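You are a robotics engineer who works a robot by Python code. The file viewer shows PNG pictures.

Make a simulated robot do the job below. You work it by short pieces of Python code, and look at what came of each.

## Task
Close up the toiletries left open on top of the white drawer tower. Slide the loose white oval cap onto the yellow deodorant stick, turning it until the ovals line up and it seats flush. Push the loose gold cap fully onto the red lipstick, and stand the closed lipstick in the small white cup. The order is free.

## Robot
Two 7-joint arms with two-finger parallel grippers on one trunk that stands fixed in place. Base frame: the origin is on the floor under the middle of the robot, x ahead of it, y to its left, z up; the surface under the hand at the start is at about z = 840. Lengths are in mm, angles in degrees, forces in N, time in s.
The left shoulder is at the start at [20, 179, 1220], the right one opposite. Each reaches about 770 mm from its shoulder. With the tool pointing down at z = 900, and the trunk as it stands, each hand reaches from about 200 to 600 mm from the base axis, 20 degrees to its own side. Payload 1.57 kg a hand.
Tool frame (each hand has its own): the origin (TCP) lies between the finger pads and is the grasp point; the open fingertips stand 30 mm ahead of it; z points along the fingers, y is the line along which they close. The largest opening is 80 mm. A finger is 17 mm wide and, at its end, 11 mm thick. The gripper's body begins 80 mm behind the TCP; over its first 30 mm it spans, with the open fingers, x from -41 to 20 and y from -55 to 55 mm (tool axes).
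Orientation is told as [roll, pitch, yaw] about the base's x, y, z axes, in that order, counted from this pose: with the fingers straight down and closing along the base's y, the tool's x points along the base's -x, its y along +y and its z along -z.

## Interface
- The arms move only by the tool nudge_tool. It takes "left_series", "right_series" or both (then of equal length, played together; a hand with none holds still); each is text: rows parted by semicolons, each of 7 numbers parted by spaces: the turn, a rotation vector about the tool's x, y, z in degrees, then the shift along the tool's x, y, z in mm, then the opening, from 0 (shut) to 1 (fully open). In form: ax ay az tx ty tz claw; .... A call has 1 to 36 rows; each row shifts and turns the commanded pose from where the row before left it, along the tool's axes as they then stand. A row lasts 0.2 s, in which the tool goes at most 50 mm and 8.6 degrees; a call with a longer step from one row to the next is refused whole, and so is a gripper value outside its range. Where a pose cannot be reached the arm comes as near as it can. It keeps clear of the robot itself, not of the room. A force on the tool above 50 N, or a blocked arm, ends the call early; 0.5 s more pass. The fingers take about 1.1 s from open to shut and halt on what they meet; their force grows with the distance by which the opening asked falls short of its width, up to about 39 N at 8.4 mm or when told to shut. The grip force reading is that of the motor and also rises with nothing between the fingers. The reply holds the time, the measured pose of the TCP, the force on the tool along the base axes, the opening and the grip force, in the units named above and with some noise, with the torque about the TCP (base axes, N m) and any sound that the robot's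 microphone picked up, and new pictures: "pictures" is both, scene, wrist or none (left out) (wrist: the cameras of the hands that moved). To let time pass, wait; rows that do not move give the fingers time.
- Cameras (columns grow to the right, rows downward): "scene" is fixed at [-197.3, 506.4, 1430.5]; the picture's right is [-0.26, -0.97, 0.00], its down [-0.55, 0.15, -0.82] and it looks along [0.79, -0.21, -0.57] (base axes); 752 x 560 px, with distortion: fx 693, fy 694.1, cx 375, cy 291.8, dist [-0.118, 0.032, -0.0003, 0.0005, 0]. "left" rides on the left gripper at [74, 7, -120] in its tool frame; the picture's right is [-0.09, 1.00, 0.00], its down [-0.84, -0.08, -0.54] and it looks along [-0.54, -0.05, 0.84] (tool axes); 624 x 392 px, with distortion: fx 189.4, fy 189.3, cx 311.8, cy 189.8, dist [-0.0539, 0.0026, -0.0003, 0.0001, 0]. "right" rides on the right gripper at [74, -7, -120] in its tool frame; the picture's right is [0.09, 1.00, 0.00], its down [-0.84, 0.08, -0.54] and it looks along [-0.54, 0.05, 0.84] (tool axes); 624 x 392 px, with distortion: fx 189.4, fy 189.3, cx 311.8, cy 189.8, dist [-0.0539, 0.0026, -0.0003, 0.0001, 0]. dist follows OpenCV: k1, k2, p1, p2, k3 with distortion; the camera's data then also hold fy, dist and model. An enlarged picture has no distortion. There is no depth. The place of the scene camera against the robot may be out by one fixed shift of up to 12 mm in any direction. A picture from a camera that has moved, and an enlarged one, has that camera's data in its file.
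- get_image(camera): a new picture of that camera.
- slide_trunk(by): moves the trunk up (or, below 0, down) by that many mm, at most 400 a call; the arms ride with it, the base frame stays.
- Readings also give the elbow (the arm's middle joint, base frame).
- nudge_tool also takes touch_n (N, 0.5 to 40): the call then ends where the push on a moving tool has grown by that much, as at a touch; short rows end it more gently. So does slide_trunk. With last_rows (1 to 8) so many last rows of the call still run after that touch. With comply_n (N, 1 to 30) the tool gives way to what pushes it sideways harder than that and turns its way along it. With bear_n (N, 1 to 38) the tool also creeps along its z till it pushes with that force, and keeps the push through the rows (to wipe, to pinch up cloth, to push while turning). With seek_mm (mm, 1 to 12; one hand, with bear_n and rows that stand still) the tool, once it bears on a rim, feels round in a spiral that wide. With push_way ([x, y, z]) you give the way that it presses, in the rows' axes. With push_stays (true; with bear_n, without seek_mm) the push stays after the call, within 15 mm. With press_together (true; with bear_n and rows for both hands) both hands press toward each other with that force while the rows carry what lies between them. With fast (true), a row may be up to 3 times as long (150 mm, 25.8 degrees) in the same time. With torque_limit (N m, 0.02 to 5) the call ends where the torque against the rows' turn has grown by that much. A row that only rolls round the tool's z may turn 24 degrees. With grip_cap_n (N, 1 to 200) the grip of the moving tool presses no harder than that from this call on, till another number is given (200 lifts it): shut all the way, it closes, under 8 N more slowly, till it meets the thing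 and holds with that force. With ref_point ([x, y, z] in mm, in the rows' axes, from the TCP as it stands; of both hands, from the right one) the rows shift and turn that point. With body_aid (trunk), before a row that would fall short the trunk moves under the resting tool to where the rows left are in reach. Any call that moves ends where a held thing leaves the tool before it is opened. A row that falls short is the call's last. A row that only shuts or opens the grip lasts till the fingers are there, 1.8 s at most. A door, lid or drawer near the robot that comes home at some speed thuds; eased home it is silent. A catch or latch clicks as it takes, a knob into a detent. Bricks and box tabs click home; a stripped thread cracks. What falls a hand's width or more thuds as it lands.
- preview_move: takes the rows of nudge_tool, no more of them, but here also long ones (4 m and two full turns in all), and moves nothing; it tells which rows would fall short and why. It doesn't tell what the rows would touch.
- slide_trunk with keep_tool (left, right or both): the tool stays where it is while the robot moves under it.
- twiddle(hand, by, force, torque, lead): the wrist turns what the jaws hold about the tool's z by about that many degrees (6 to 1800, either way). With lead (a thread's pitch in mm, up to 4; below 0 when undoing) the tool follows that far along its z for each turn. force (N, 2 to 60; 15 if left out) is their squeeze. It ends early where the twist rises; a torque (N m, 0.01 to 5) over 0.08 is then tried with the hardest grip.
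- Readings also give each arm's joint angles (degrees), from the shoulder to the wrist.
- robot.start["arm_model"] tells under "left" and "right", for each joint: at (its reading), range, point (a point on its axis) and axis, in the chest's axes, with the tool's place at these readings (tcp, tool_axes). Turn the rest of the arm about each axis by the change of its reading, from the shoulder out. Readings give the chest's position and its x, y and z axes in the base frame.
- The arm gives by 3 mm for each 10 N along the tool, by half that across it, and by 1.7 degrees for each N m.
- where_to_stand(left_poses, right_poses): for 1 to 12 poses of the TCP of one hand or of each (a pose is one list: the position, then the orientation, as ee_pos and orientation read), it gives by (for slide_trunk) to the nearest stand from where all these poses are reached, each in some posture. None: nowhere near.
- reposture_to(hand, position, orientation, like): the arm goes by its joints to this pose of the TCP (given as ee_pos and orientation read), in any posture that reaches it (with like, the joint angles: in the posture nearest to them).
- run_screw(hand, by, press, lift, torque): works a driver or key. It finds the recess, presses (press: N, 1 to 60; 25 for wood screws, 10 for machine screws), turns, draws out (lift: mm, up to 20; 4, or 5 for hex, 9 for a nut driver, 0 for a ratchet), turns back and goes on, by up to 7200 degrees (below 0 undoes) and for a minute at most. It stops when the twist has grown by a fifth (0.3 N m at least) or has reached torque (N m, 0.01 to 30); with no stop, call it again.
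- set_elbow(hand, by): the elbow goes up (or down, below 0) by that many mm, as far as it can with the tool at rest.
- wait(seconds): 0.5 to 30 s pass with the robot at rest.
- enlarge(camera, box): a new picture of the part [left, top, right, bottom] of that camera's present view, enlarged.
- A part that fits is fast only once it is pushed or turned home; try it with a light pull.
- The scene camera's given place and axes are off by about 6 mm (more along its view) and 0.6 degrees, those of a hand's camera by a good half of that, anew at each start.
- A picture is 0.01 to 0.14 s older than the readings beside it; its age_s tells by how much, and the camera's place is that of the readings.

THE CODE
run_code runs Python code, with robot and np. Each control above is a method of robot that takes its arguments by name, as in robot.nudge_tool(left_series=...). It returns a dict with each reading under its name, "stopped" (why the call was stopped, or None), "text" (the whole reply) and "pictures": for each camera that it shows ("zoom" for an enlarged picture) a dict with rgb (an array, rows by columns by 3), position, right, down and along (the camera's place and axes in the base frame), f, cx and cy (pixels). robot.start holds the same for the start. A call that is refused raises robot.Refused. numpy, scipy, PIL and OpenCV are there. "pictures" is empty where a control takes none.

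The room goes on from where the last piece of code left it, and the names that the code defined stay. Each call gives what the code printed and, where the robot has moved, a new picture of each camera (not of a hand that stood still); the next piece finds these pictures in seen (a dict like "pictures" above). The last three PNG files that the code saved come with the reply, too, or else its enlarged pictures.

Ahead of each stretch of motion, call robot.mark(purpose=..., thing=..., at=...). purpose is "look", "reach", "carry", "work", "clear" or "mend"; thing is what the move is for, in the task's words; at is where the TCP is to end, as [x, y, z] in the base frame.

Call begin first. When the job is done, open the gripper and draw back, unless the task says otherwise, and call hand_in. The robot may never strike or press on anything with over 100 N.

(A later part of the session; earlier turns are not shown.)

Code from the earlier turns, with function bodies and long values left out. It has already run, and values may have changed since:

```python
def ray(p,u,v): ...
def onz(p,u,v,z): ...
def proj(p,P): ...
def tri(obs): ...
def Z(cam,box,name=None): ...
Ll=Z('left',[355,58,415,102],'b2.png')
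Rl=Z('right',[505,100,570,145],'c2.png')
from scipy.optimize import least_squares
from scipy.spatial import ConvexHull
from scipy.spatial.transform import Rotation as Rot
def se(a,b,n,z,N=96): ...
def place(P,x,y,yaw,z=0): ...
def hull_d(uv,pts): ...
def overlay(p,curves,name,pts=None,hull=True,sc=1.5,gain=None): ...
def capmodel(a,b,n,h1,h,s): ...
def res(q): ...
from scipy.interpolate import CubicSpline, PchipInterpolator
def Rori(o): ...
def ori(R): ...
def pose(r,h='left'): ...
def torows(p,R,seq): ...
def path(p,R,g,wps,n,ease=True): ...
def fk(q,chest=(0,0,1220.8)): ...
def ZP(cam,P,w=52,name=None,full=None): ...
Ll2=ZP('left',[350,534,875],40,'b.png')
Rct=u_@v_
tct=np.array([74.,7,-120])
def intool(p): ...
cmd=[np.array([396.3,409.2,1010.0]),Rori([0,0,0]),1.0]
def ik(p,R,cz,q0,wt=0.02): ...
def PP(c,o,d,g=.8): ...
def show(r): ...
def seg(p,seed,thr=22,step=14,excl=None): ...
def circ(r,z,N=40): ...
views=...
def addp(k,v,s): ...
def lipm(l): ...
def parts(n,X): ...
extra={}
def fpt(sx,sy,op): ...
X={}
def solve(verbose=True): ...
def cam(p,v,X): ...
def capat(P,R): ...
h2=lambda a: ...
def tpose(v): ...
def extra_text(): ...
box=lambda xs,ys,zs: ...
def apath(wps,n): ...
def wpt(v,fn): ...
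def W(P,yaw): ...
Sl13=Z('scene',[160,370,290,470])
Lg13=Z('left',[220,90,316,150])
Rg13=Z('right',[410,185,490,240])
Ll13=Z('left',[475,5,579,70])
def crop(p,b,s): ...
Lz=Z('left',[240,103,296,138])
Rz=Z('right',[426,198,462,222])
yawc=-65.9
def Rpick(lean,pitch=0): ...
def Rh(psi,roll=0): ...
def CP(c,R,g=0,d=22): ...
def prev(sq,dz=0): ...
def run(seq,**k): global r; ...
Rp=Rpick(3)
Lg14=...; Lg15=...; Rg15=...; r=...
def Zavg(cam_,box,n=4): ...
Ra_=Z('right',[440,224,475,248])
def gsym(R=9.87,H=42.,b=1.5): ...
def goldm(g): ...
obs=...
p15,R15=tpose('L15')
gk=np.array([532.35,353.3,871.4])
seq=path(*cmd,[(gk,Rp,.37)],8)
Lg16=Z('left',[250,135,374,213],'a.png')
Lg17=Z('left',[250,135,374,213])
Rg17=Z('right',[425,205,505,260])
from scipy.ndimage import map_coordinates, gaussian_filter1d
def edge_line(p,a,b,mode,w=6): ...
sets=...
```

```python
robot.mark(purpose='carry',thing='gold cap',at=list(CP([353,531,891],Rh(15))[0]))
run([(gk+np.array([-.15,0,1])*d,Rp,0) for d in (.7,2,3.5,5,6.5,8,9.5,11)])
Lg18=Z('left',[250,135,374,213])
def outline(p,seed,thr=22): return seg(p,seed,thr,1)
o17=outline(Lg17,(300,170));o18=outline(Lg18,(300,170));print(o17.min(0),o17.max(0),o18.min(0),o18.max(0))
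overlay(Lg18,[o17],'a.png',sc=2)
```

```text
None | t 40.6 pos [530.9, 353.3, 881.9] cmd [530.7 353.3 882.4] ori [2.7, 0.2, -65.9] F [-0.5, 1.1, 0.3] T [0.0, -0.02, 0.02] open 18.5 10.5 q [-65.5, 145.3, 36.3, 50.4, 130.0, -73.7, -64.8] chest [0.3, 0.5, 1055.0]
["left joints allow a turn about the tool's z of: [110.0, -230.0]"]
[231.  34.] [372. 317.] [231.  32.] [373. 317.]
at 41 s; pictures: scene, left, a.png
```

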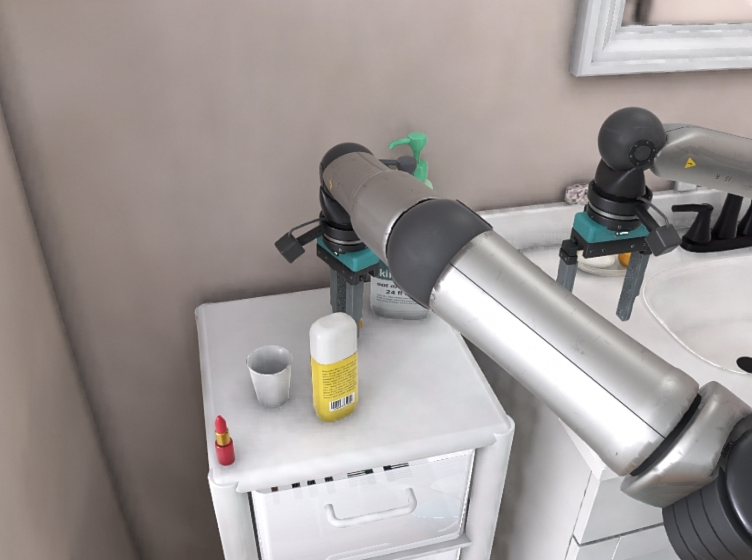

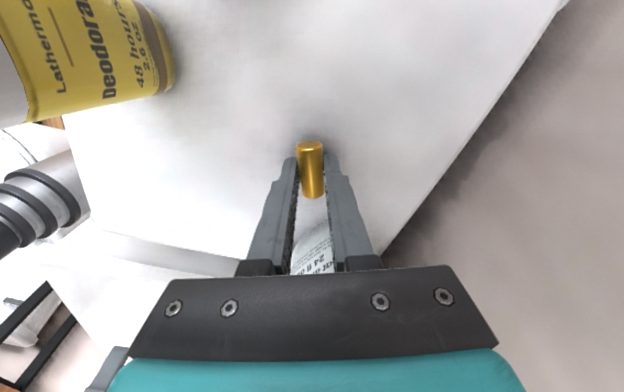

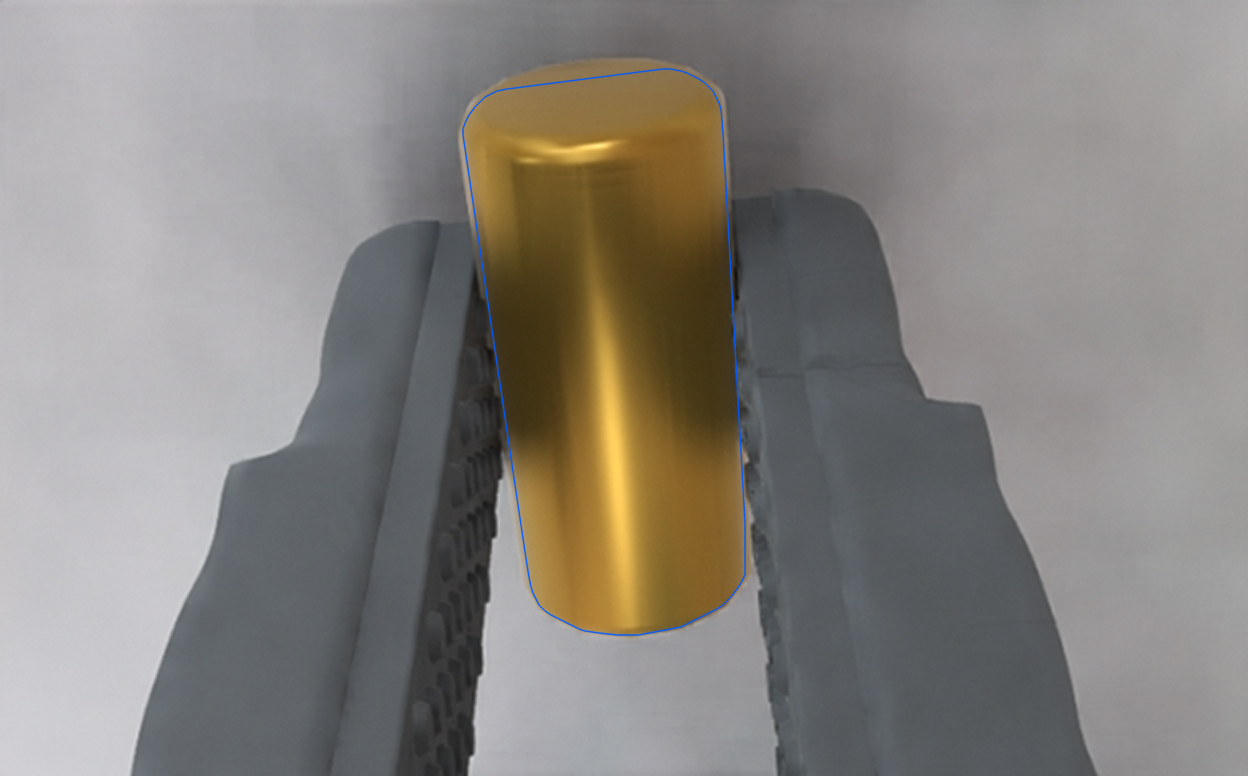

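```python
addp('hg',[0,0,21.5,0,0],[3,1,2,1,1])
extra['hg']=lambda X:[gsym(*X['gold'][2:])@Rot.from_euler('yz',[90+X['hg'][4],X['hg'][3]],degrees=True).as_matrix().T+X['hg'][:3]]
hgpts=h2([(459,140),(468,105),(498,80),(555,63),(630,57),(690,67),(722,90),(728,115),(731,185),(752,565),(735,602),(690,627),(630,636),(578,630),(540,610),(524,580),(512,500),(470,220)])
addp('vL16',np.zeros(6),[.06]*3+[.5]*3)
obs+=[(Lg18,'T','hg',hgpts),(Lg16,'L16','ly',[(229,68),(234,51),(249,39),(278,30),(315,27),(345,32),(361,44),(364,58),(370,170),(376,282),(367,299),(345,311),(315,316),(289,313),(270,303),(262,288),(246,180)])]
solve(False);print(X['hg'],X['ly'],X['z0']);p16,R16=tpose('L16');print(R16.T@(X['ly'][:3]+[0,0,X['z0'][0]]-p16),R16.T@[np.cos(np.radians(-66)),np.sin(np.radians(-66)),0])
grid=lambda xs,ys,zs:box(np.linspace(*xs,5),np.linspace(*ys,7),np.linspace(*zs,7))
hand=np.vstack([grid((-9,9),(-26,26),(-80,30)),grid((-41,20),(-55,55),(-112,-80)),grid((-40,40),(-40,40),(-250,-112)),grid((55,105),(-10,24),(-160,-108))])
held=grid((-22,22),(-10,10),(11,32))
obst={'deo':(402.3,395.8,29,976),'cup':(442.3,465.8,28,900),'lip':(353.1,531,10,908),'lot':(587,262,50,1075)}
def clear(seq,pts):
    out={k:1e9 for k in obst};out['wall']=out['top']=1e9
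    for p,R,g in seq:
        P=pts@R.T+p
        for k,(x,y,rr,zt) in obst.items():
            out[k]=min(out[k],np.hypot(np.maximum(0,np.hypot(P[:,0]-x,P[:,1]-y)-rr),np.maximum(0,P[:,2]-zt)).min())
        out['wall']=min(out['wall'],738-P[:,1].max())
        out['top']=min(out['top'],np.linalg.norm(np.maximum(0,np.maximum([315,195,0]-P,P-[670,555,841])),axis=1).min())
    return {k:round(float(v)) for k,v in out.items()}
hc=X['hg'][:3].copy()
def CW(c,o): R=Rori(o);return (np.array(c,float)-R@hc,R,0)
def cpath(c0,o0,wps,n,ref,g=0):
    P=np.array([c0]+[w[0] for w in wps],float);O=np.array([o0]+[w[1] for w in wps],float)
    G=np.array([cmd[2]]+[(w[2] if len(w)>2 else g) for w in wps],float)
    a=[np.degrees(Rot.from_matrix(Rori(O[i]).T@Rori(O[i+1])).magnitude()) for i in range(len(wps))]
    s=np.r_[0,np.cumsum(np.hypot(np.linalg.norm(np.diff(P,axis=0),axis=1),3*np.array(a)))];s/=s[-1]
    t=np.arange(1,n+1)/n;u=.75*(1-np.cos(np.pi*t))/2+.25*t
    return [(c-Rori(o)@ref,Rori(o),gg_) for c,o,gg_ in zip(PchipInterpolator(s,P)(u),PchipInterpolator(s,O)(u),np.interp(u,s,G))]
def maxstep(seq):
    Rs=[cmd[1]]+[a[1] for a in seq];Ps=[cmd[0]]+[a[0] for a in seq]
    return max(np.degrees(Rot.from_matrix(Rs[i].T@Rs[i+1]).magnitude()) for i in range(len(seq))),np.linalg.norm(np.diff(Ps,axis=0),axis=1).max()
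seqh=cpath(cmd[0]+cmd[1]@hc,[3,0,yawc],[([515,383,910],[3,-10,-58]),([470,458,962],[1,-35,-32]),([405,512,975],[0,-68,-3]),([353.3,531,943],[0,-90,15])],30,hc)
print(maxstep(seqh),clear(seqh,hand),clear(seqh,held))
print(prev(seqh+[CW([353.3,531,886],[0,-90,15])]))
for s in (1,-1): print(s,prev(seqh+[CP([353,531,950],Rh(15,s*a)) for a in (60,120,180)]+[CP([353,531,887],Rh(15,s*180))]))
```

```text
[-0.36  0.18 21.13  0.02  0.13] [533.23 353.02   9.75 -66.    -0.  ] [839.88]
[-0.27  0.21 21.53] [-1. -0. -0.]
(np.float64(6.388435900088932), np.float64(15.86102404534585)) {'deo': 30, 'cup': 44, 'lip': 26, 'lot': 19, 'wall': 141, 'top': 14} {'deo': 46, 'cup': 33, 'lip': 13, 'lot': 37, 'wall': 195, 'top': 13}
every row is in reach
1 every row is in reach
-1 every row is in reach
at 41 s; pictures: scene
```

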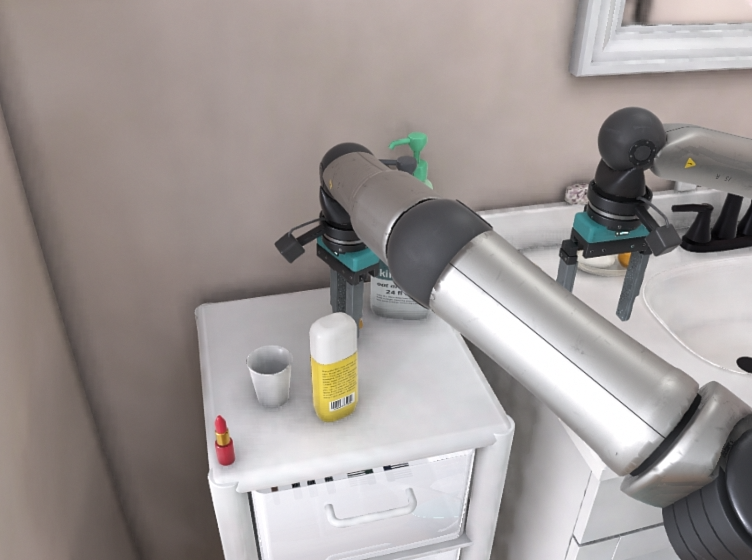

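```python
seqh=cpath(cmd[0]+cmd[1]@hc,[3,0,yawc],[([516,384,912],[3,-10,-58]),([472,460,965],[1,-35,-32]),([405,513,980],[0,-68,-3]),([353.3,531,947],[0,-90,15])],30,hc)
robot.mark(purpose='carry',thing='gold cap',at=list(CW([353.3,531,891],[0,-90,15])[0]))
run(seqh)
L19=robot.get_image(camera='left')['pictures']['left'];r19=r;c19=list(cmd);print(L19['position'],cmd[0]+cmd[1]@tct)
Lg19=Z('left',[250,135,374,213]);overlay(Lg19,[hgpts],'a.png',sc=1)
Ll19=Z('left',[225,55,385,155]);overlay(Ll19,[],'b.png',sc=2)
Sl19=Z('scene',[160,370,290,470]);overlay(Sl19,[],'c.png',sc=1.5)
```

```text
None | t 47.0 pos [333.6, 525.2, 949.0] cmd [332.93 525.36 946.64] ori [14.3, -89.8, 1.1] F [0.5, 0.4, 0.1] T [0.03, 0.03, 0.0] open 18.5 9.8 q [-17.2, 23.6, 60.0, 120.1, 67.8, -42.2, -26.6] chest [-0.0, 0.2, 1056.9]
["left joints allow a turn about the tool's z of: [280.0, -260.0]"]
[215.3 500.8 874.6] [215.21 501.06 872.64]
at 47 s; pictures: scene, left, a.png, b.png, c.png
```

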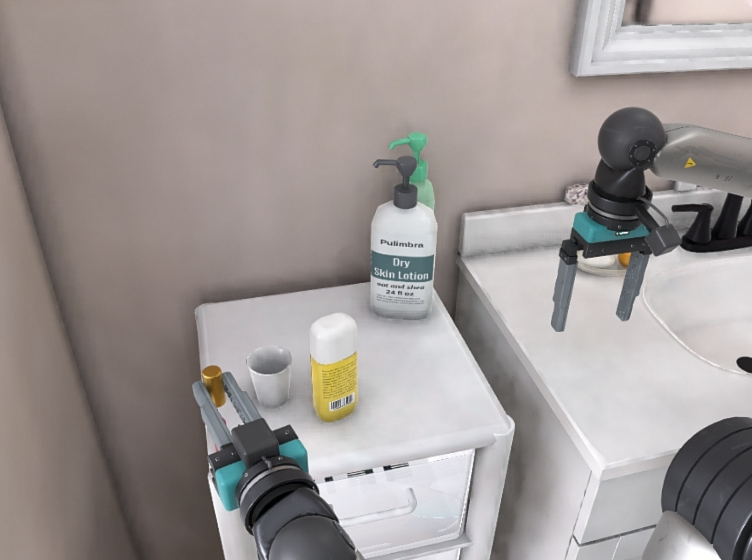

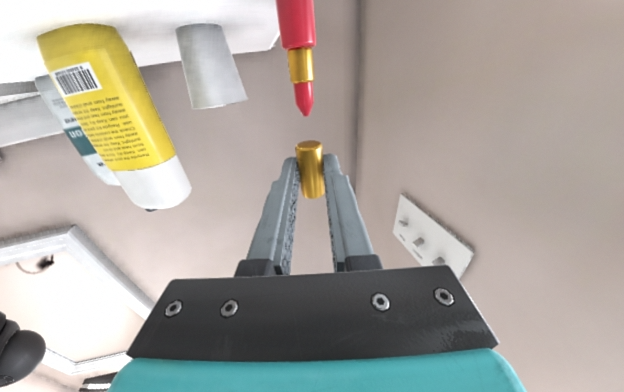

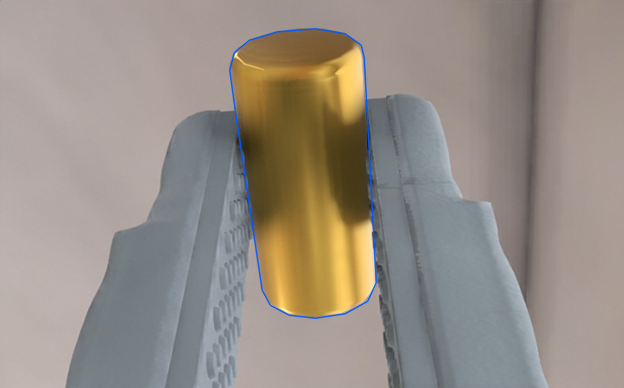

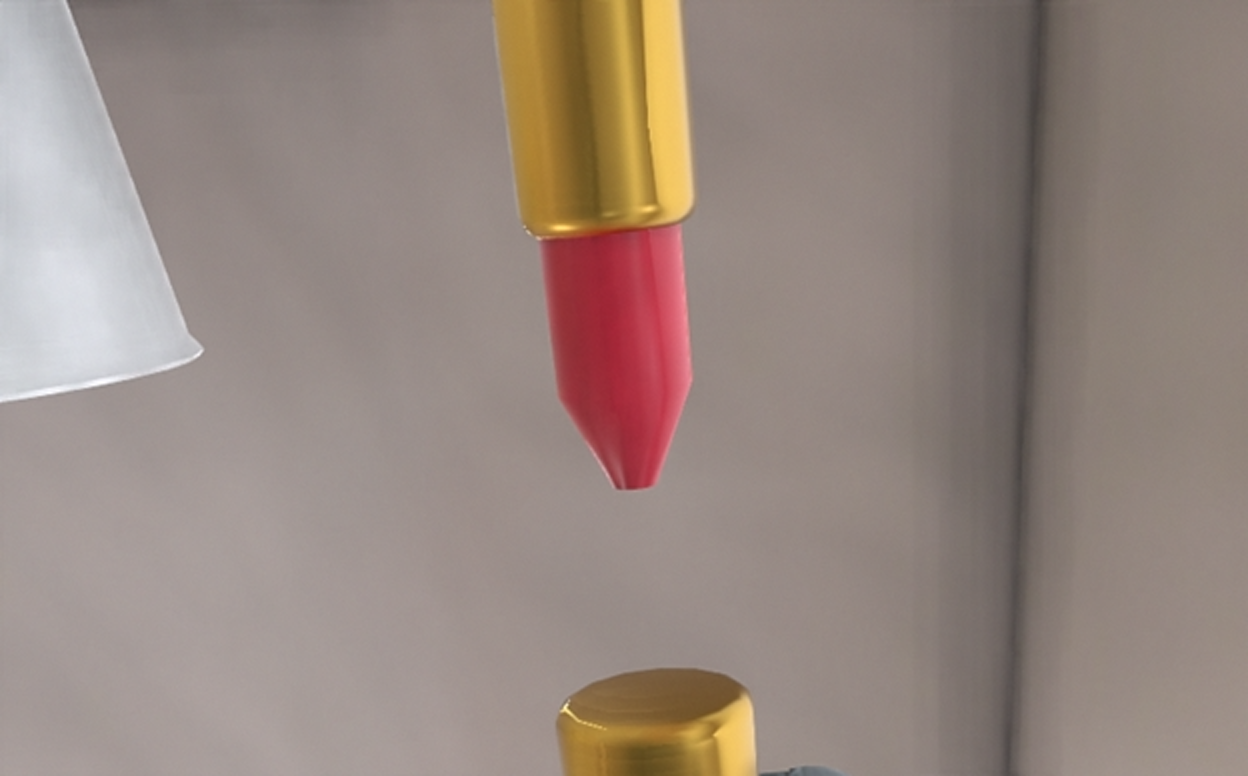

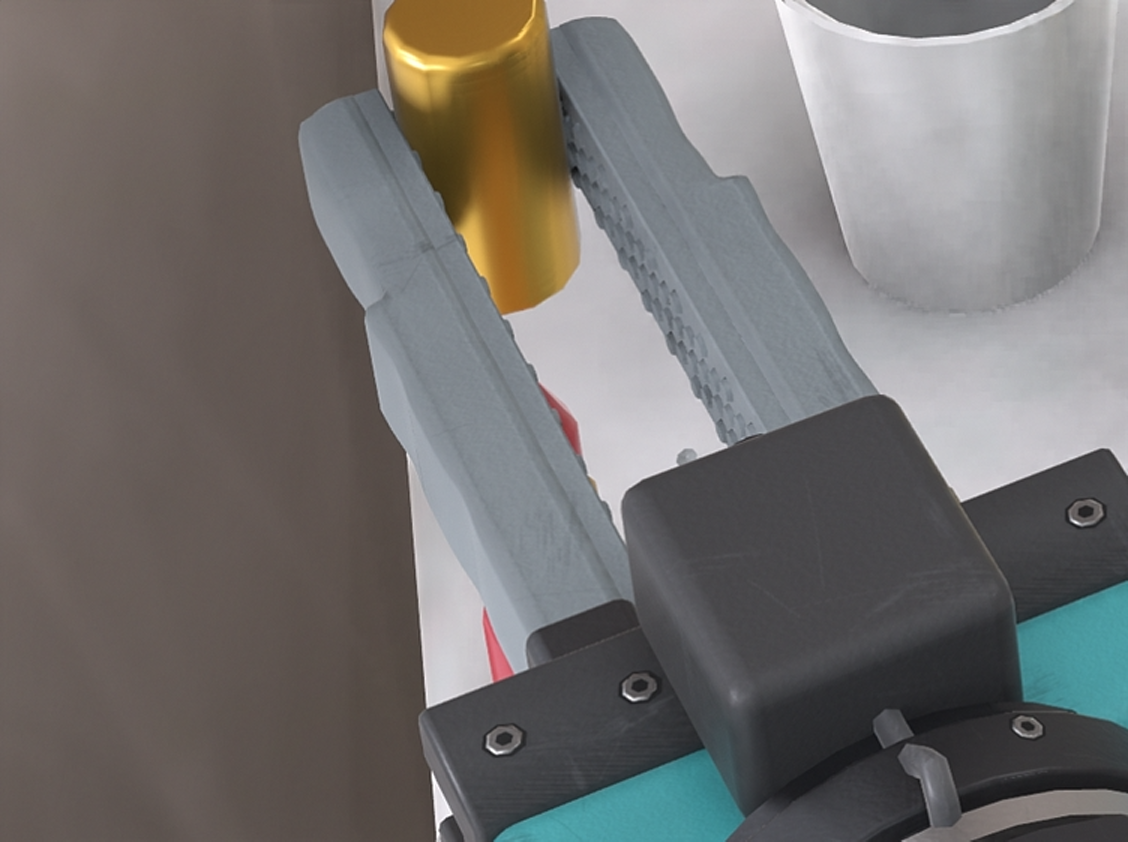

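```python
Rl19=Z('right',[590,125,624,175]);overlay(Rl19,[],'a.png',sc=1)
Lu19=Z('left',[150,0,345,122]);overlay(Lu19,[],'b.png',sc=2)
Sg19=Z('scene',[170,350,270,425]);overlay(Sg19,[],'c.png',sc=2)
print(Rot.from_matrix(Rori(r19['left_orientation'])@cmd[1].T).as_rotvec(degrees=True))
Rfrom=lambda p:Rot.from_matrix(np.array([p['right'],p['down'],p['along']]).T@Rct.T).as_matrix()
print(Rot.from_matrix(Rfrom(L19)@cmd[1].T).as_rotvec(degrees=True))
```

```text
[-0.   0.2  0.4]
[-0.03  0.18  0.28]
at 47 s; pictures: a.png, b.png, c.png
```

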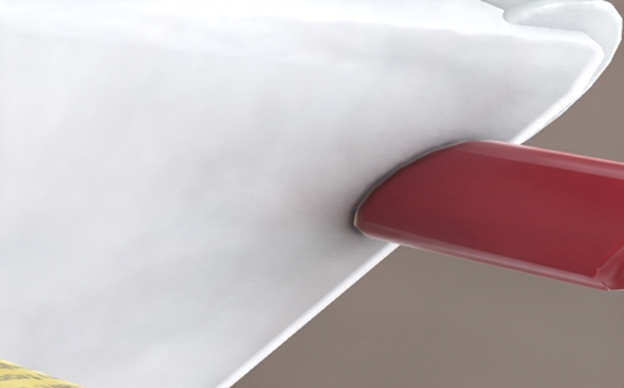

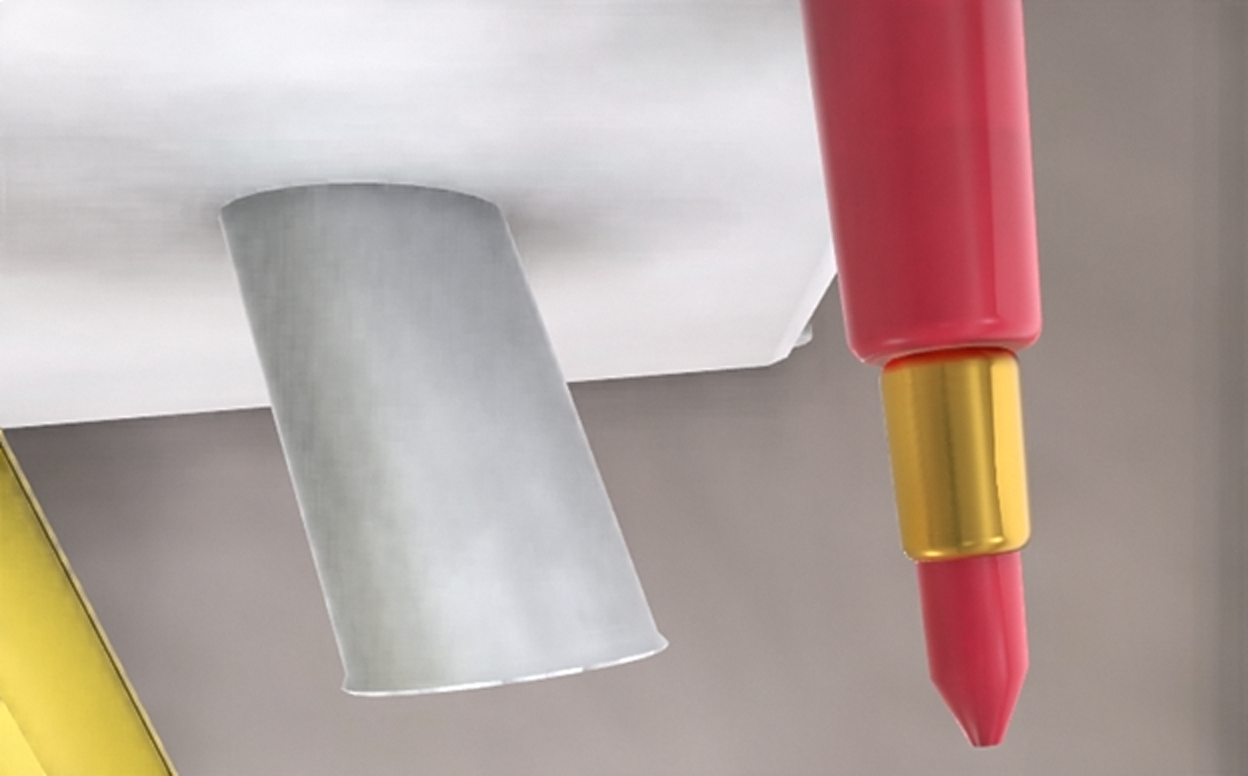

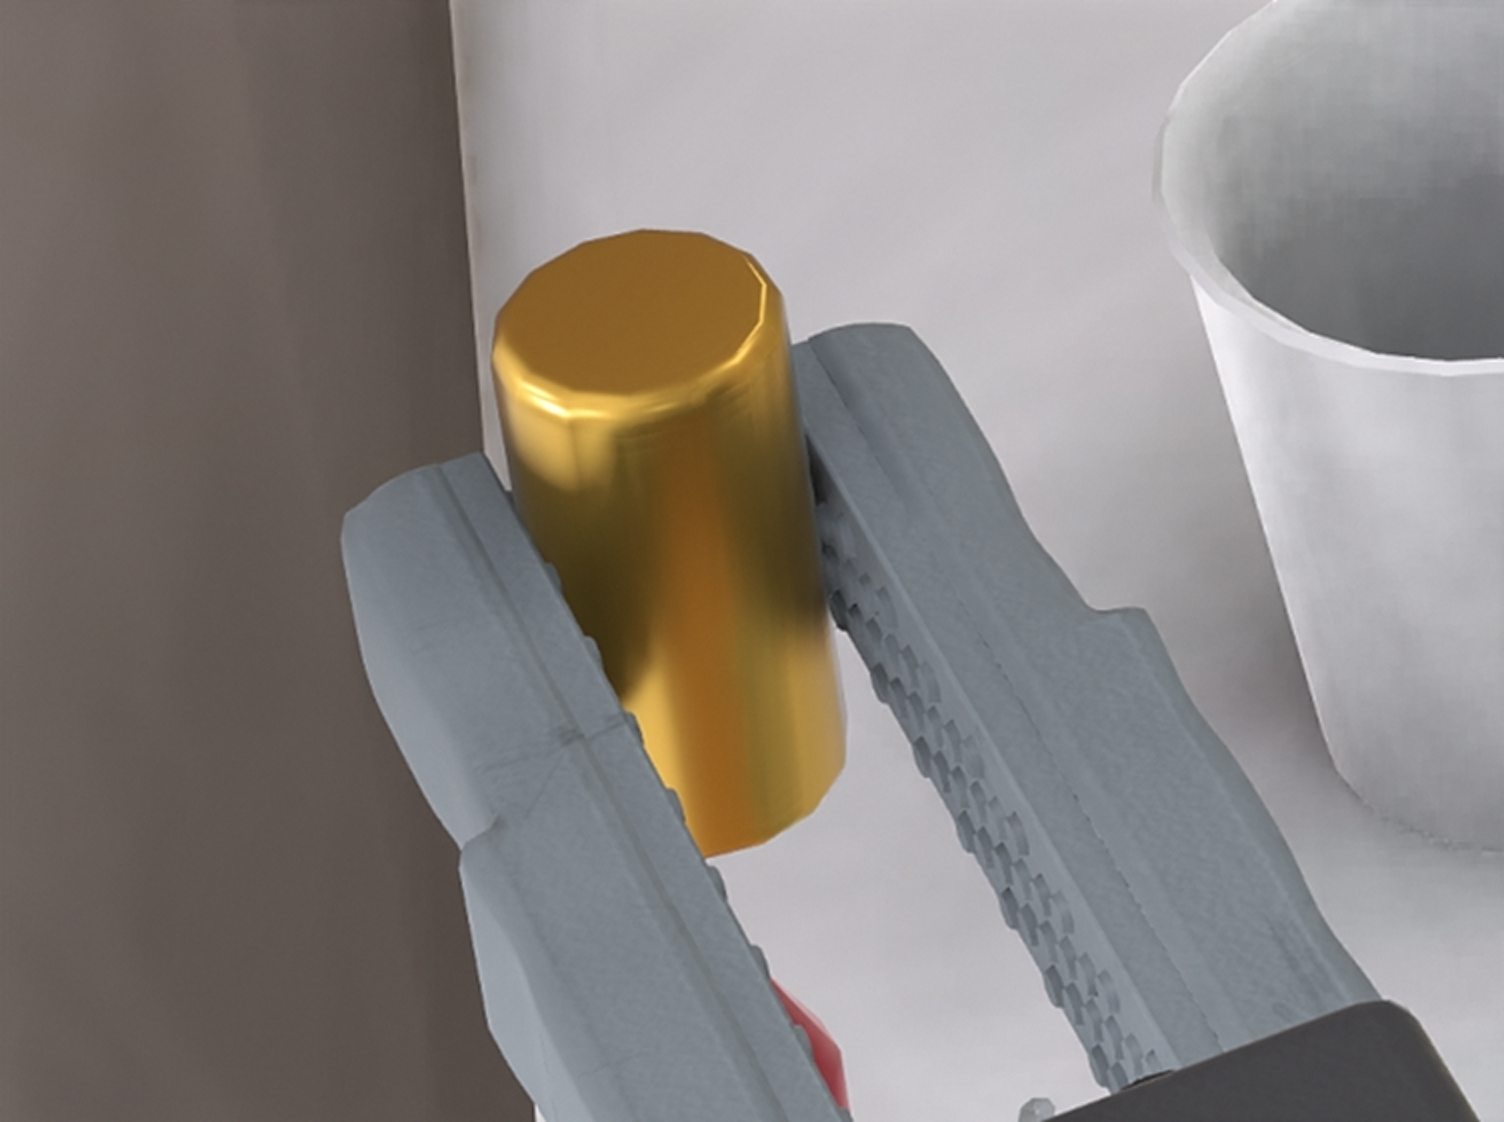

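```python
obs=[o for o in obs if o[2]!='lip']
def lipm(l): return [gsym(l[2],l[3])+[0,0,l[3]/2],gsym(l[4],l[5]-l[3],1.2)+[0,0,(l[5]+l[3])/2],np.vstack([circ(l[6],l[5]-1),circ(l[6],l[7]),circ(l[8],l[9])])]
views['L19']=('L',np.array([333.4,525.5,948.4]),Rot.from_rotvec([-.02,.19,.32],degrees=True).as_matrix()@cmd[1]);addp('vL19',np.zeros(6),[.06]*3+[.8]*3)
obs+=[(Sl13,'S','lip',h2([(678,515),(700,501),(716,510),(770,567),(778,610),(794,641),(808,720),(825,746),(843,773),(858,885),(873,992),(848,1035),(810,1058),(765,1064),(722,1057),(690,1036),(676,1000),(660,915),(644,822),(650,792),(655,735),(646,678),(650,630),(644,585),(660,550)])),
(Lu19,'L19','lip',h2([(802,5),(825,170),(848,345),(862,362),(880,378),(891,470),(903,553),(918,570),(929,677),(950,712),(973,746),(987,747),(1001,744),(1015,705),(1029,665),(1023,560),(1031,535),(1026,440),(1021,360),(1041,330),(1033,345),(1032,170),(1023,5)])),
(Ll19,'L19','lip',h2([(493,5),(505,120),(519,220),(531,236),(541,248),(557,395),(585,442),(615,489),(636,490),(656,486),(674,433),(692,380),(682,235),(689,218),(696,200),(690,100),(684,5)])),
(Ll2,'L2','lip',[(181,190),(186,165),(205,135),(230,118),(260,114),(320,118),(345,126),(370,139),(385,146),(415,153),(431,168),(436,200),(425,218),(395,240),(372,243),(335,246),(285,252),(240,243),(200,233),(186,215)]),
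(Rl,'R0','lip',[(152,208),(163,180),(190,157),(210,152),(270,160),(330,170),(343,177),(380,189),(410,196),(440,207),(468,213),(492,238),(487,250),(450,259),(420,263),(390,256),(355,256),(320,248),(270,247),(210,235),(162,223)]),
(Ll,'L0','lip',[(206,200),(212,178),(232,153),(260,146),(305,147),(325,153),(345,167),(368,176),(381,190),(384,212),(375,233),(355,250),(315,255),(285,262),(240,254),(215,240)]),
(Lu19,'L19','rim',h2([(341,688),(380,696),(480,687),(580,672),(650,656),(668,643)])),(Lu19,'L19','cup',h2([(219,212),(245,196),(300,184),(380,182),(460,192),(500,207)]))]
def heldw(v,n='hg'):
    def g(Y):
        e=Y['v'+v];R=Rot.from_rotvec(e[:3],degrees=True).as_matrix()@views[v][2]
        return [P@R.T+views[v][1]+e[3:] for P in extra[n](Y)]
    return g
extra['hg19']=heldw('L19')
obs+=[(Sg19,'S','hg19',h2([(493,355),(498,315),(528,273),(583,242),(645,229),(705,234),(752,255),(781,293),(792,345),(836,640),(847,755),(815,812),(765,843),(712,856),(508,470)]))]
solve()
p19,R19=tpose('L19');ctr=p19+R19@X['hg'][:3];ax=R19@Rot.from_euler('yz',[90+X['hg'][4],X['hg'][3]],degrees=True).as_matrix()[:,2]
print('tcp',p19,p19-cmd[0],'cap centre',ctr,'axis',ax*100,'low end',ctr+ax*X['gold'][3]/2,'tip',X['lip'][:2],X['z0']+X['lip'][9])
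ends=[np.array([[*X['lip'][:2],840],[*X['lip'][:2],975]])]
overlay(cam(Ll19,'L19',X),parts('lip',X)+parts('hg19',X),'a.png',sc=2)
overlay(cam(Ll13,'L13',X),parts('lip',X),'b.png',sc=1.5)
```

```text
mL [-0.01  0.04 -0.09 -6.89 -0.35  7.75] +- [0.06 0.07 0.07 0.31 0.2  0.53]
mR [-0.08 -0.16  0.1  -1.93 -0.16  1.35] +- [0.13 0.09 0.12 1.07 1.03 1.15]
mS [-0.6   0.28  0.29  2.49  2.2   5.42] +- [0.1  0.09 0.09 3.73 1.14 3.18]
vL0 [-0.01  0.01 -0.    0.12  0.11 -0.6 ] +- [0.04 0.04 0.03 0.31 0.3  0.44]
vL2 [-0.   -0.01 -0.01 -0.15  0.29  0.1 ] +- [0.04 0.04 0.03 0.27 0.26 0.32]
vL3 [-0.01  0.01  0.01  0.1  -0.15  0.02] +- [0.04 0.04 0.04 0.29 0.29 0.29]
vR0 [-0.01  0.    0.01 -0.16 -0.03 -0.12] +- [0.04 0.04 0.04 0.44 0.45 0.45]
vR2 [ 0.01 -0.01 -0.    0.14  0.02  0.13] +- [0.04 0.04 0.04 0.44 0.45 0.45]
z0 [839.52] +- [0.47]
gold [527.34 369.71   9.94  42.76] +- [0.32 0.3  0.04 0.14]
lip [353.24 531.05   9.91  30.08   7.37  48.05   6.    60.14   1.91  68.3 ] +- [0.35 0.33 0.06 0.3  0.07 0.28]
cup [442.19 465.87  27.41  60.44  18.98] +- [0.31 0.25 0.09 0.22 0.18]
cap [537.37 499.89  -0.66  25.7   18.01   2.99  31.47  43.22   0.56] +- [0.39 0.3  0.46 0.21 0.1  0.08]
deo [402.26 395.78 -71.49  26.18  18.53   3.01  91.17  20.93  14.24] +- [0.3  0.26 0.44 0.12 0.13 0.07]
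fin [ 8.15  1.22 29.99] +- [0.08 0.13 0.53]
fL [0.09] +- [0.2]
fR [0.03] +- [0.43]
fS [0.25] +- [0.63]
vL5 [ 0.    0.    0.   -0.    0.33 -0.24] +- [0.06 0.06 0.06 0.37 0.31 0.34]
vL6 [-0.01 -0.02  0.01 -0.26  0.28  0.41] +- [0.06 0.06 0.06 0.29 0.39 0.43]
hcap [11.07  0.01 37.01  0.11  0.13  0.11] +- [0.47 0.25 0.76 0.51 0.85 0.73]
floor [16.84  2.82] +- [0.32 0.8 ]
vL10 [-0.01 -0.   -0.    0.03 -0.74 -0.24] +- [0.06 0.06 0.06 0.28 0.35 0.37]
vL13 [ 0.01  0.   -0.01 -0.12  0.08 -0.19] +- [0.08 0.08 0.08 0.42 0.4  0.6 ]
vL15 [-0.01 -0.    0.    0.14 -0.78  0.65] +- [0.06 0.06 0.06 0.3  0.39 0.53]
vL14 [-0.01 -0.01  0.    0.27 -0.36  0.14] +- [0.06 0.06 0.06 0.32 0.38 0.51]
ly [533.26 353.06   9.76 -66.    -0.  ] +- [0.31 0.34 0.28 0.22 0.4 ]
hg [-0.64  0.13 21.83  0.04 -0.27] +- [0.27 0.11 0.49 0.26 0.52]
vL16 [ 0.    0.   -0.   -0.2   0.65 -0.11] +- [0.06 0.06 0.06 0.29 0.38 0.39]
vL19 [-0.01  0.01 -0.    0.26 -0.43  0.36] +- [0.06 0.06 0.06 0.51 0.34 0.46]
[('S', 'cap', 0.6), ('R0', 'cap', 1.0), ('L0', 'cap', 0.6), ('L3', 'cap', 0.6), ('S', 'sh', 2.2), ('S', 'nk', 1.1), ('L0', 'sh', 1.0), ('L0', 'nk', 2.5), ('R0', 'sh', 1.2), ('R0', 'nk', 1.6), ('L2', 'sh', 0.9), ('L2', 'nk', 1.2), ('S', 'rim', 0.8), ('L3', 'rim', 1.1), ('L3', 'cup', 0.8), ('L2', 'rim', 2.8), ('L2', 'cup', 1.1), ('L5', 'cap', 0.5), ('L6', 'sh', 1.2), ('L6', 'nk', 1.0), ('L6', 'rim', 0.6), ('T', 'hcap', 0.5), ('L3', 'floor', 1.1), ('L2', 'floor', 2.0), ('L0', 'floor', 0.6), ('L0', 'gold', 0.6), ('L2', 'gold', 0.8), ('L3', 'gold', 0.9), ('R0', 'gold', 0.7), ('L6', 'gold', 0.6), ('R2', 'gold', 1.1), ('L10', 'gold', 0.5), ('L15', 'ly', 0.4), ('L14', 'ly', 0.5), ('L13', 'ly', 0.5), ('R2', 'ly', 0.5), ('T', 'hg', 0.6), ('L16', 'ly', 0.5), ('S', 'lip', 0.7), ('L19', 'lip', 0.5), ('L19', 'lip', 0.6), ('L2', 'lip',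 0.8), ('R0', 'lip', 0.7), ('L0', 'lip', 0.8), ('L19', 'rim', 0.8), ('L19', 'cup', 0.4), ('S', 'hg19', 0.6)]
[ 0.5   0.52 -0.38 -0.06 -0.39  1.89  0.42  0.26  0.31  0.8  -0.43  0.34
  0.1  -0.87  0.54  0.52  0.44  0.18  1.36 -0.89  0.5   1.04 -1.54 -0.49
  0.56  0.64 -0.67  0.12 -0.8  -0.86  0.2   0.66 -0.81 -0.57  0.49  0.09]
tcp [333.66 525.07 948.76] [ 0.72 -0.28  2.12] cap centre [354.68 530.96 949.32] axis [   0.09    0.13 -100.  ] low end [354.7  530.99 927.94] tip [353.24 531.05] [907.82]
at 47 s; pictures: a.png, b.png
```

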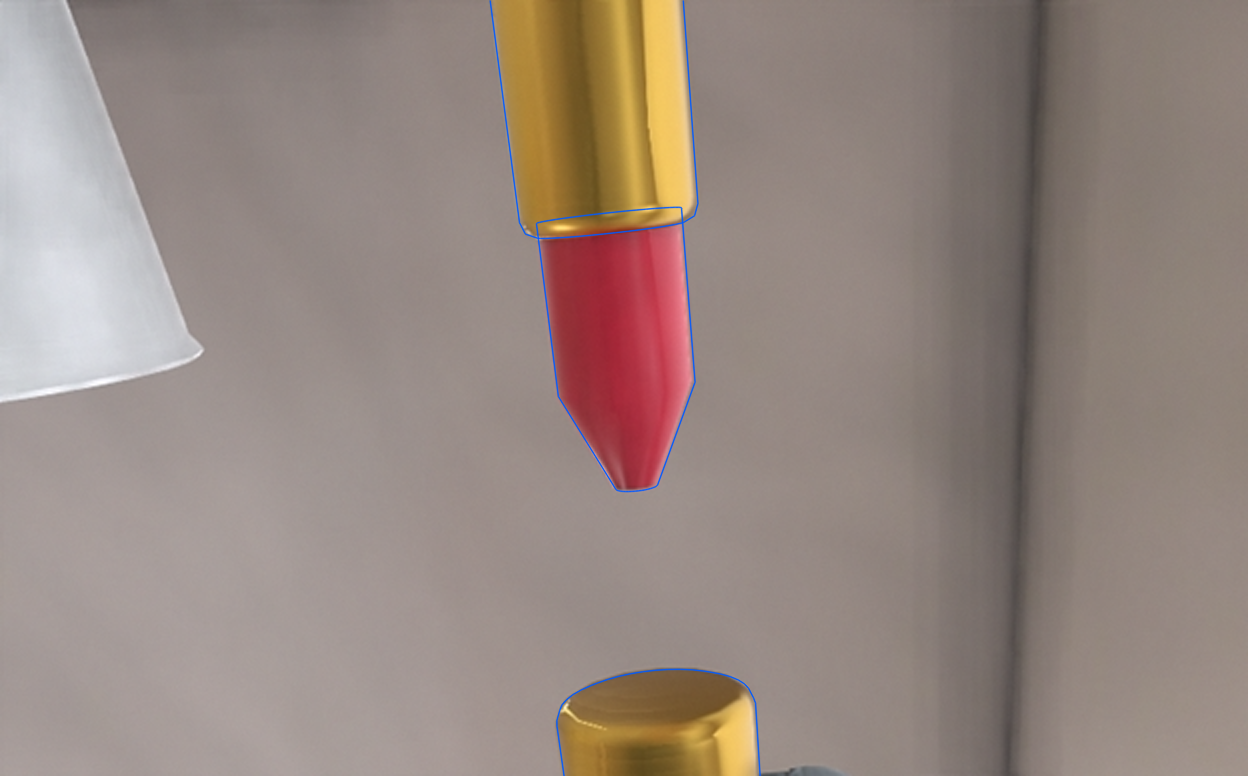

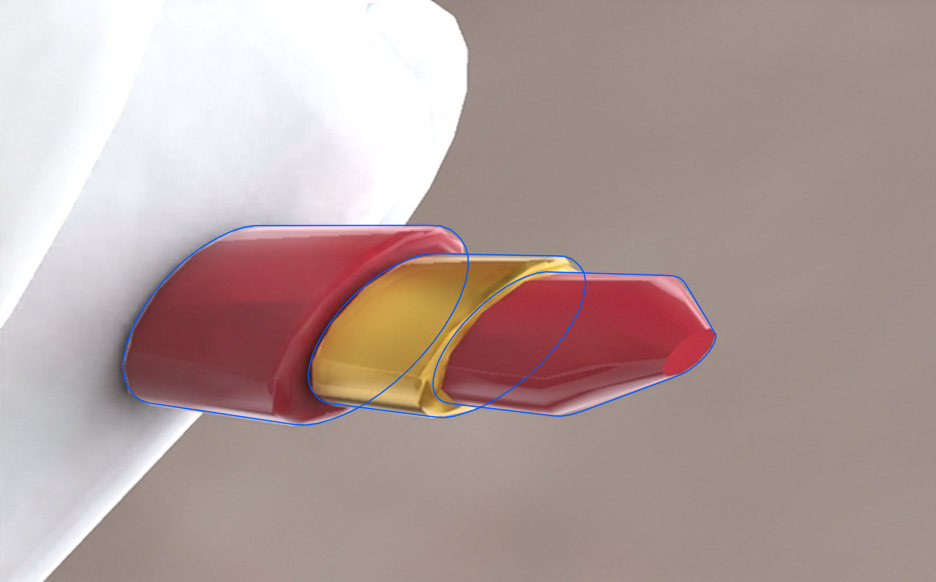

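```python
RH=cmd[1].copy()
robot.mark(purpose='carry',thing='gold cap',at=list(cmd[0]+[-1.3,0,-58]))
run(path(*cmd,[(cmd[0]+[-1.3,0.05,-17],RH,0)],5)) if False else None
def line(p,n,g=None,R=None):
    t=np.arange(1,n+1)/n;u=.75*(1-np.cos(np.pi*t))/2+.25*t;g=cmd[2] if g is None else g
    R=cmd[1] if R is None else R;rv=Rot.from_matrix(R@cmd[1].T).as_rotvec()
    return [(cmd[0]+(np.array(p)-cmd[0])*k,Rot.from_rotvec(rv*k).as_matrix()@cmd[1],cmd[2]+(g-cmd[2])*k) for k in u]
run(line(cmd[0]+[-1.3,.05,-17],5))
def snap_edges(p,c,Ps,others=(),w=5,step=12):
    im=p['rgb'].astype(float);H,W=im.shape[:2];U=[proj(c,P) for P in Ps];V=[proj(c,P) for P in others];out=[]
    for i,uv in enumerate(U):
        h=uv[ConvexHull(uv).vertices];h=np.vstack([h,h[:1]]);s=np.r_[0,np.cumsum(np.linalg.norm(np.diff(h,axis=0),axis=1))]
        f=lambda t:np.array([np.interp(t%s[-1],s,h[:,0]),np.interp(t%s[-1],s,h[:,1])])
        for t in np.arange(0,s[-1],step):
            q=f(t);d=f(t+2)-f(t-2);d/=np.linalg.norm(d);n=np.array([d[1],-d[0]])
            if not(8<q[0]<W-8 and 8<q[1]<H-8) or any(hull_d(o,[q])[0]<6 for o in U[:i]+U[i+1:]+V): continue
            o=np.arange(-w,w+.01,.1)
            g=sum(gaussian_filter1d(np.mean([map_coordinates(im[...,k],((q+d*j)[None]+o[:,None]*n)[:,::-1].T,order=1) for j in(-1.5,0,1.5)],0),7,order=1)**2 for k in range(3))
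            out.append(q+n*o[np.argmax(g)])
    return np.array(out)
def locate(p,ids=(0,1,2),name='a.png'):
    R=Rfrom(p);pos=cmd[0]+[.7,-.3,2.1];Ps=[parts('lip',X)[i] for i in ids]
    for w in (12,5,4):
        views['tmp']=('L',pos,R);hg=[extra['hg'](X)[0]@R.T+pos]
        pts=snap_edges(p,cam(p,'tmp',X),Ps,hg,w)
        def f(q):
            views['tmp']=('L',q[:3],R);return np.r_[np.min([hull_d(proj(cam(p,'tmp',X),P),pts) for P in Ps],0)-q[3],q[3]/.7,(q[:3]-pos)/3]
        s=least_squares(f,np.r_[pos,0],loss='cauchy',f_scale=1);pos=s.x[:3]
    views['tmp']=('L',pos,R);hg=[extra['hg'](X)[0]@R.T+pos]
    overlay(cam(p,'tmp',X),Ps+hg,name,pts,sc=2)
    c=pos+R@X['hg'][:3];print('tcp',pos,pos-cmd[0],'bias',s.x[3],'cap centre - lipstick',c-[*X['lip'][:2],0],'low end z',c[2]-X['gold'][3]/2,'tilt',R[:,0]*100)
    return pos,R
Ll20=Z('left',[215,35,400,152]);print(Ll20['position'],cmd[0]+cmd[1]@tct)
locate(Ll20)
```

```text
None | t 48.2 pos [332.6, 523.8, 930.6] cmd [331.63 525.41 929.64] ori [17.4, -89.8, -2.2] F [0.5, 0.0, 0.0] T [0.0, 0.0, 0.05] open 18.5 9.2 q [-18.0, 21.8, 58.9, 118.7, 70.0, -40.0, -30.7] chest [-0.0, 0.1, 1056.8]
["left joints allow a turn about the tool's z of: [300.0, -260.0]"]
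[214.3 500.7 858.1] [213.91 501.11 855.64]
tcp [333.49 524.8  931.31] [ 1.85 -0.6   1.67] bias -0.9459413541338735 cap centre - lipstick [  1.29  -0.39 931.85] low end z 910.4696384240365 tilt [  -0.46   -0.07 -100.  ]
at 48 s; pictures: scene, left, a.png
```

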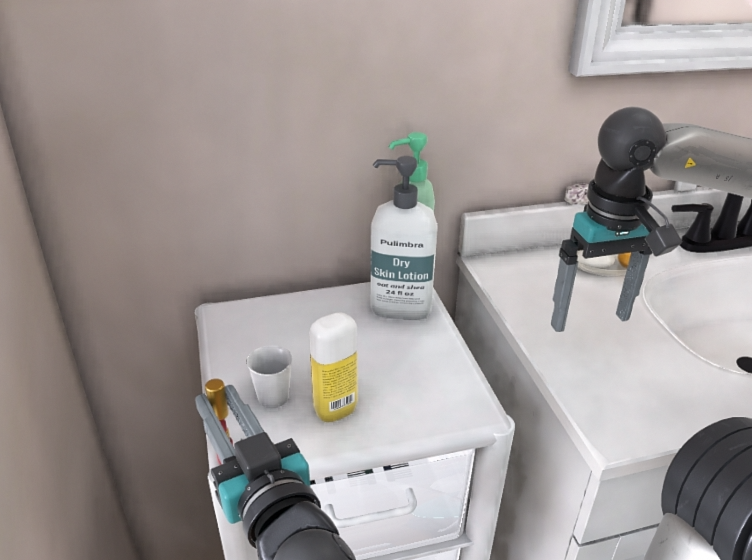

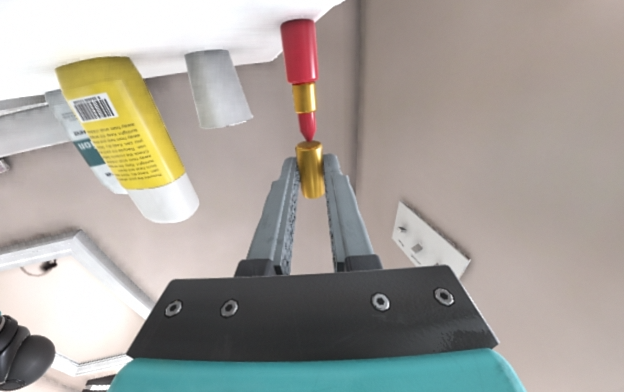

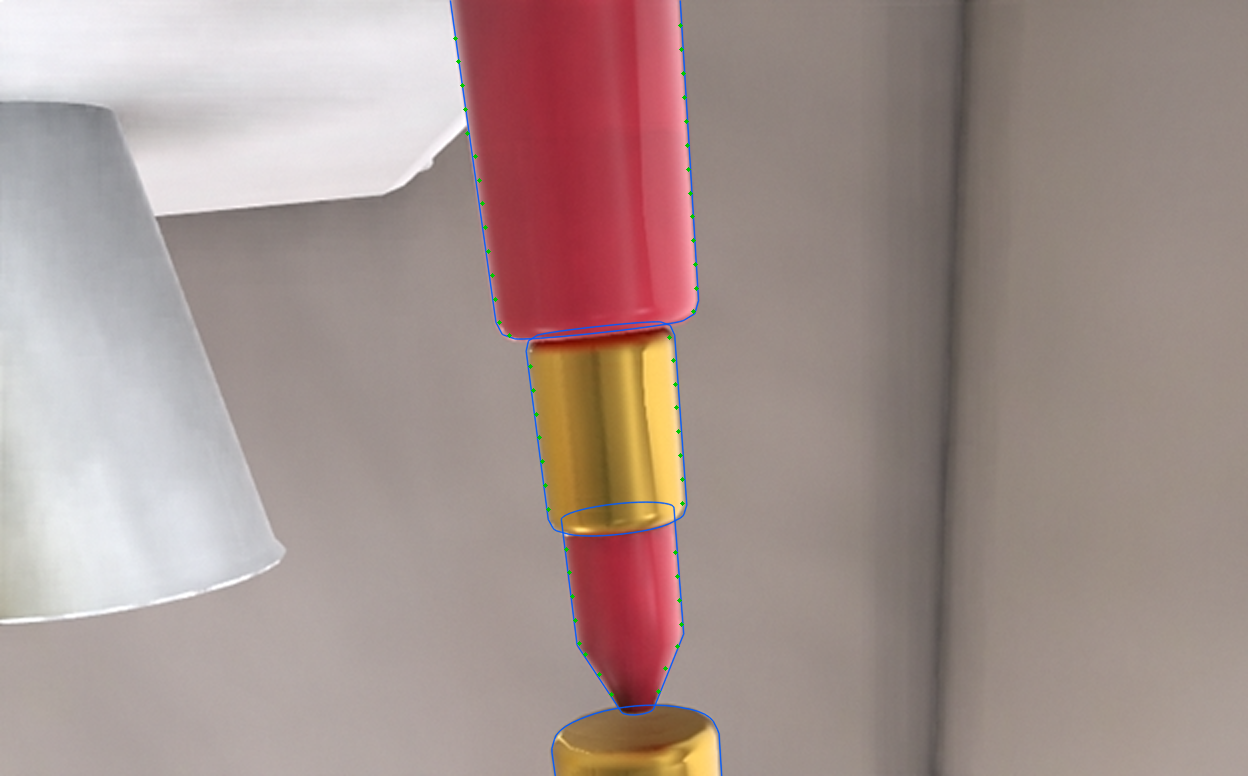

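```python
def locate2(pl,ps,ids=(0,1,2),off=(.7,-.3,2.1)):
    R=Rfrom(pl);pos=cmd[0]+off;Ps=[parts('lip',X)[i] for i in ids];cs=cam(ps,'S',X);H=extra['hg'](X)[0]@R.T
    fing=[box((-8.5,8.5),(s*10,s*21),(-80,30))@R.T for s in (1,-1)]
    for w in (12,5,4):
        views['tmp']=('L',pos,R)
        pts=snap_edges(pl,cam(pl,'tmp',X),Ps,[H+pos],w,8);sp=snap_edges(ps,cs,[H+pos],[F+pos for F in fing],w,8)
        def f(q):
            views['tmp']=('L',q[:3],R);return np.r_[np.min([hull_d(proj(cam(pl,'tmp',X),P),pts) for P in Ps],0)-q[3],hull_d(proj(cs,H+q[:3]),sp)-q[4],q[3:]/.7,(q[:3]-pos)/3]
        s=least_squares(f,np.r_[pos,0,0],loss='cauchy',f_scale=1);pos=s.x[:3]
    views['tmp']=('L',pos,R)
    overlay(cam(pl,'tmp',X),Ps+[H+pos],'a.png',pts,sc=2);overlay(cs,[H+pos],'b.png',sp,sc=1)
    c=pos+R@X['hg'][:3];print('tcp',pos,pos-cmd[0],'bias',s.x[3:],'cap centre - lipstick',c-[*X['lip'][:2],0],'low end z',c[2]-X['gold'][3]/2,'tilt',R[:,0]*100)
    return pos,R
Ll20=Z('left',[180,8,430,160]);Sg20=Z('scene',[170,365,270,440])
locate2(Ll20,Sg20)
```

```text
tcp [333.09 524.68 930.92] [ 1.45 -0.73  1.28] bias [-0.8  -0.29] cap centre - lipstick [  0.89  -0.52 931.45] low end z 910.076197328653 tilt [  -0.46   -0.07 -100.  ]
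at 48 s; pictures: a.png, b.png
```

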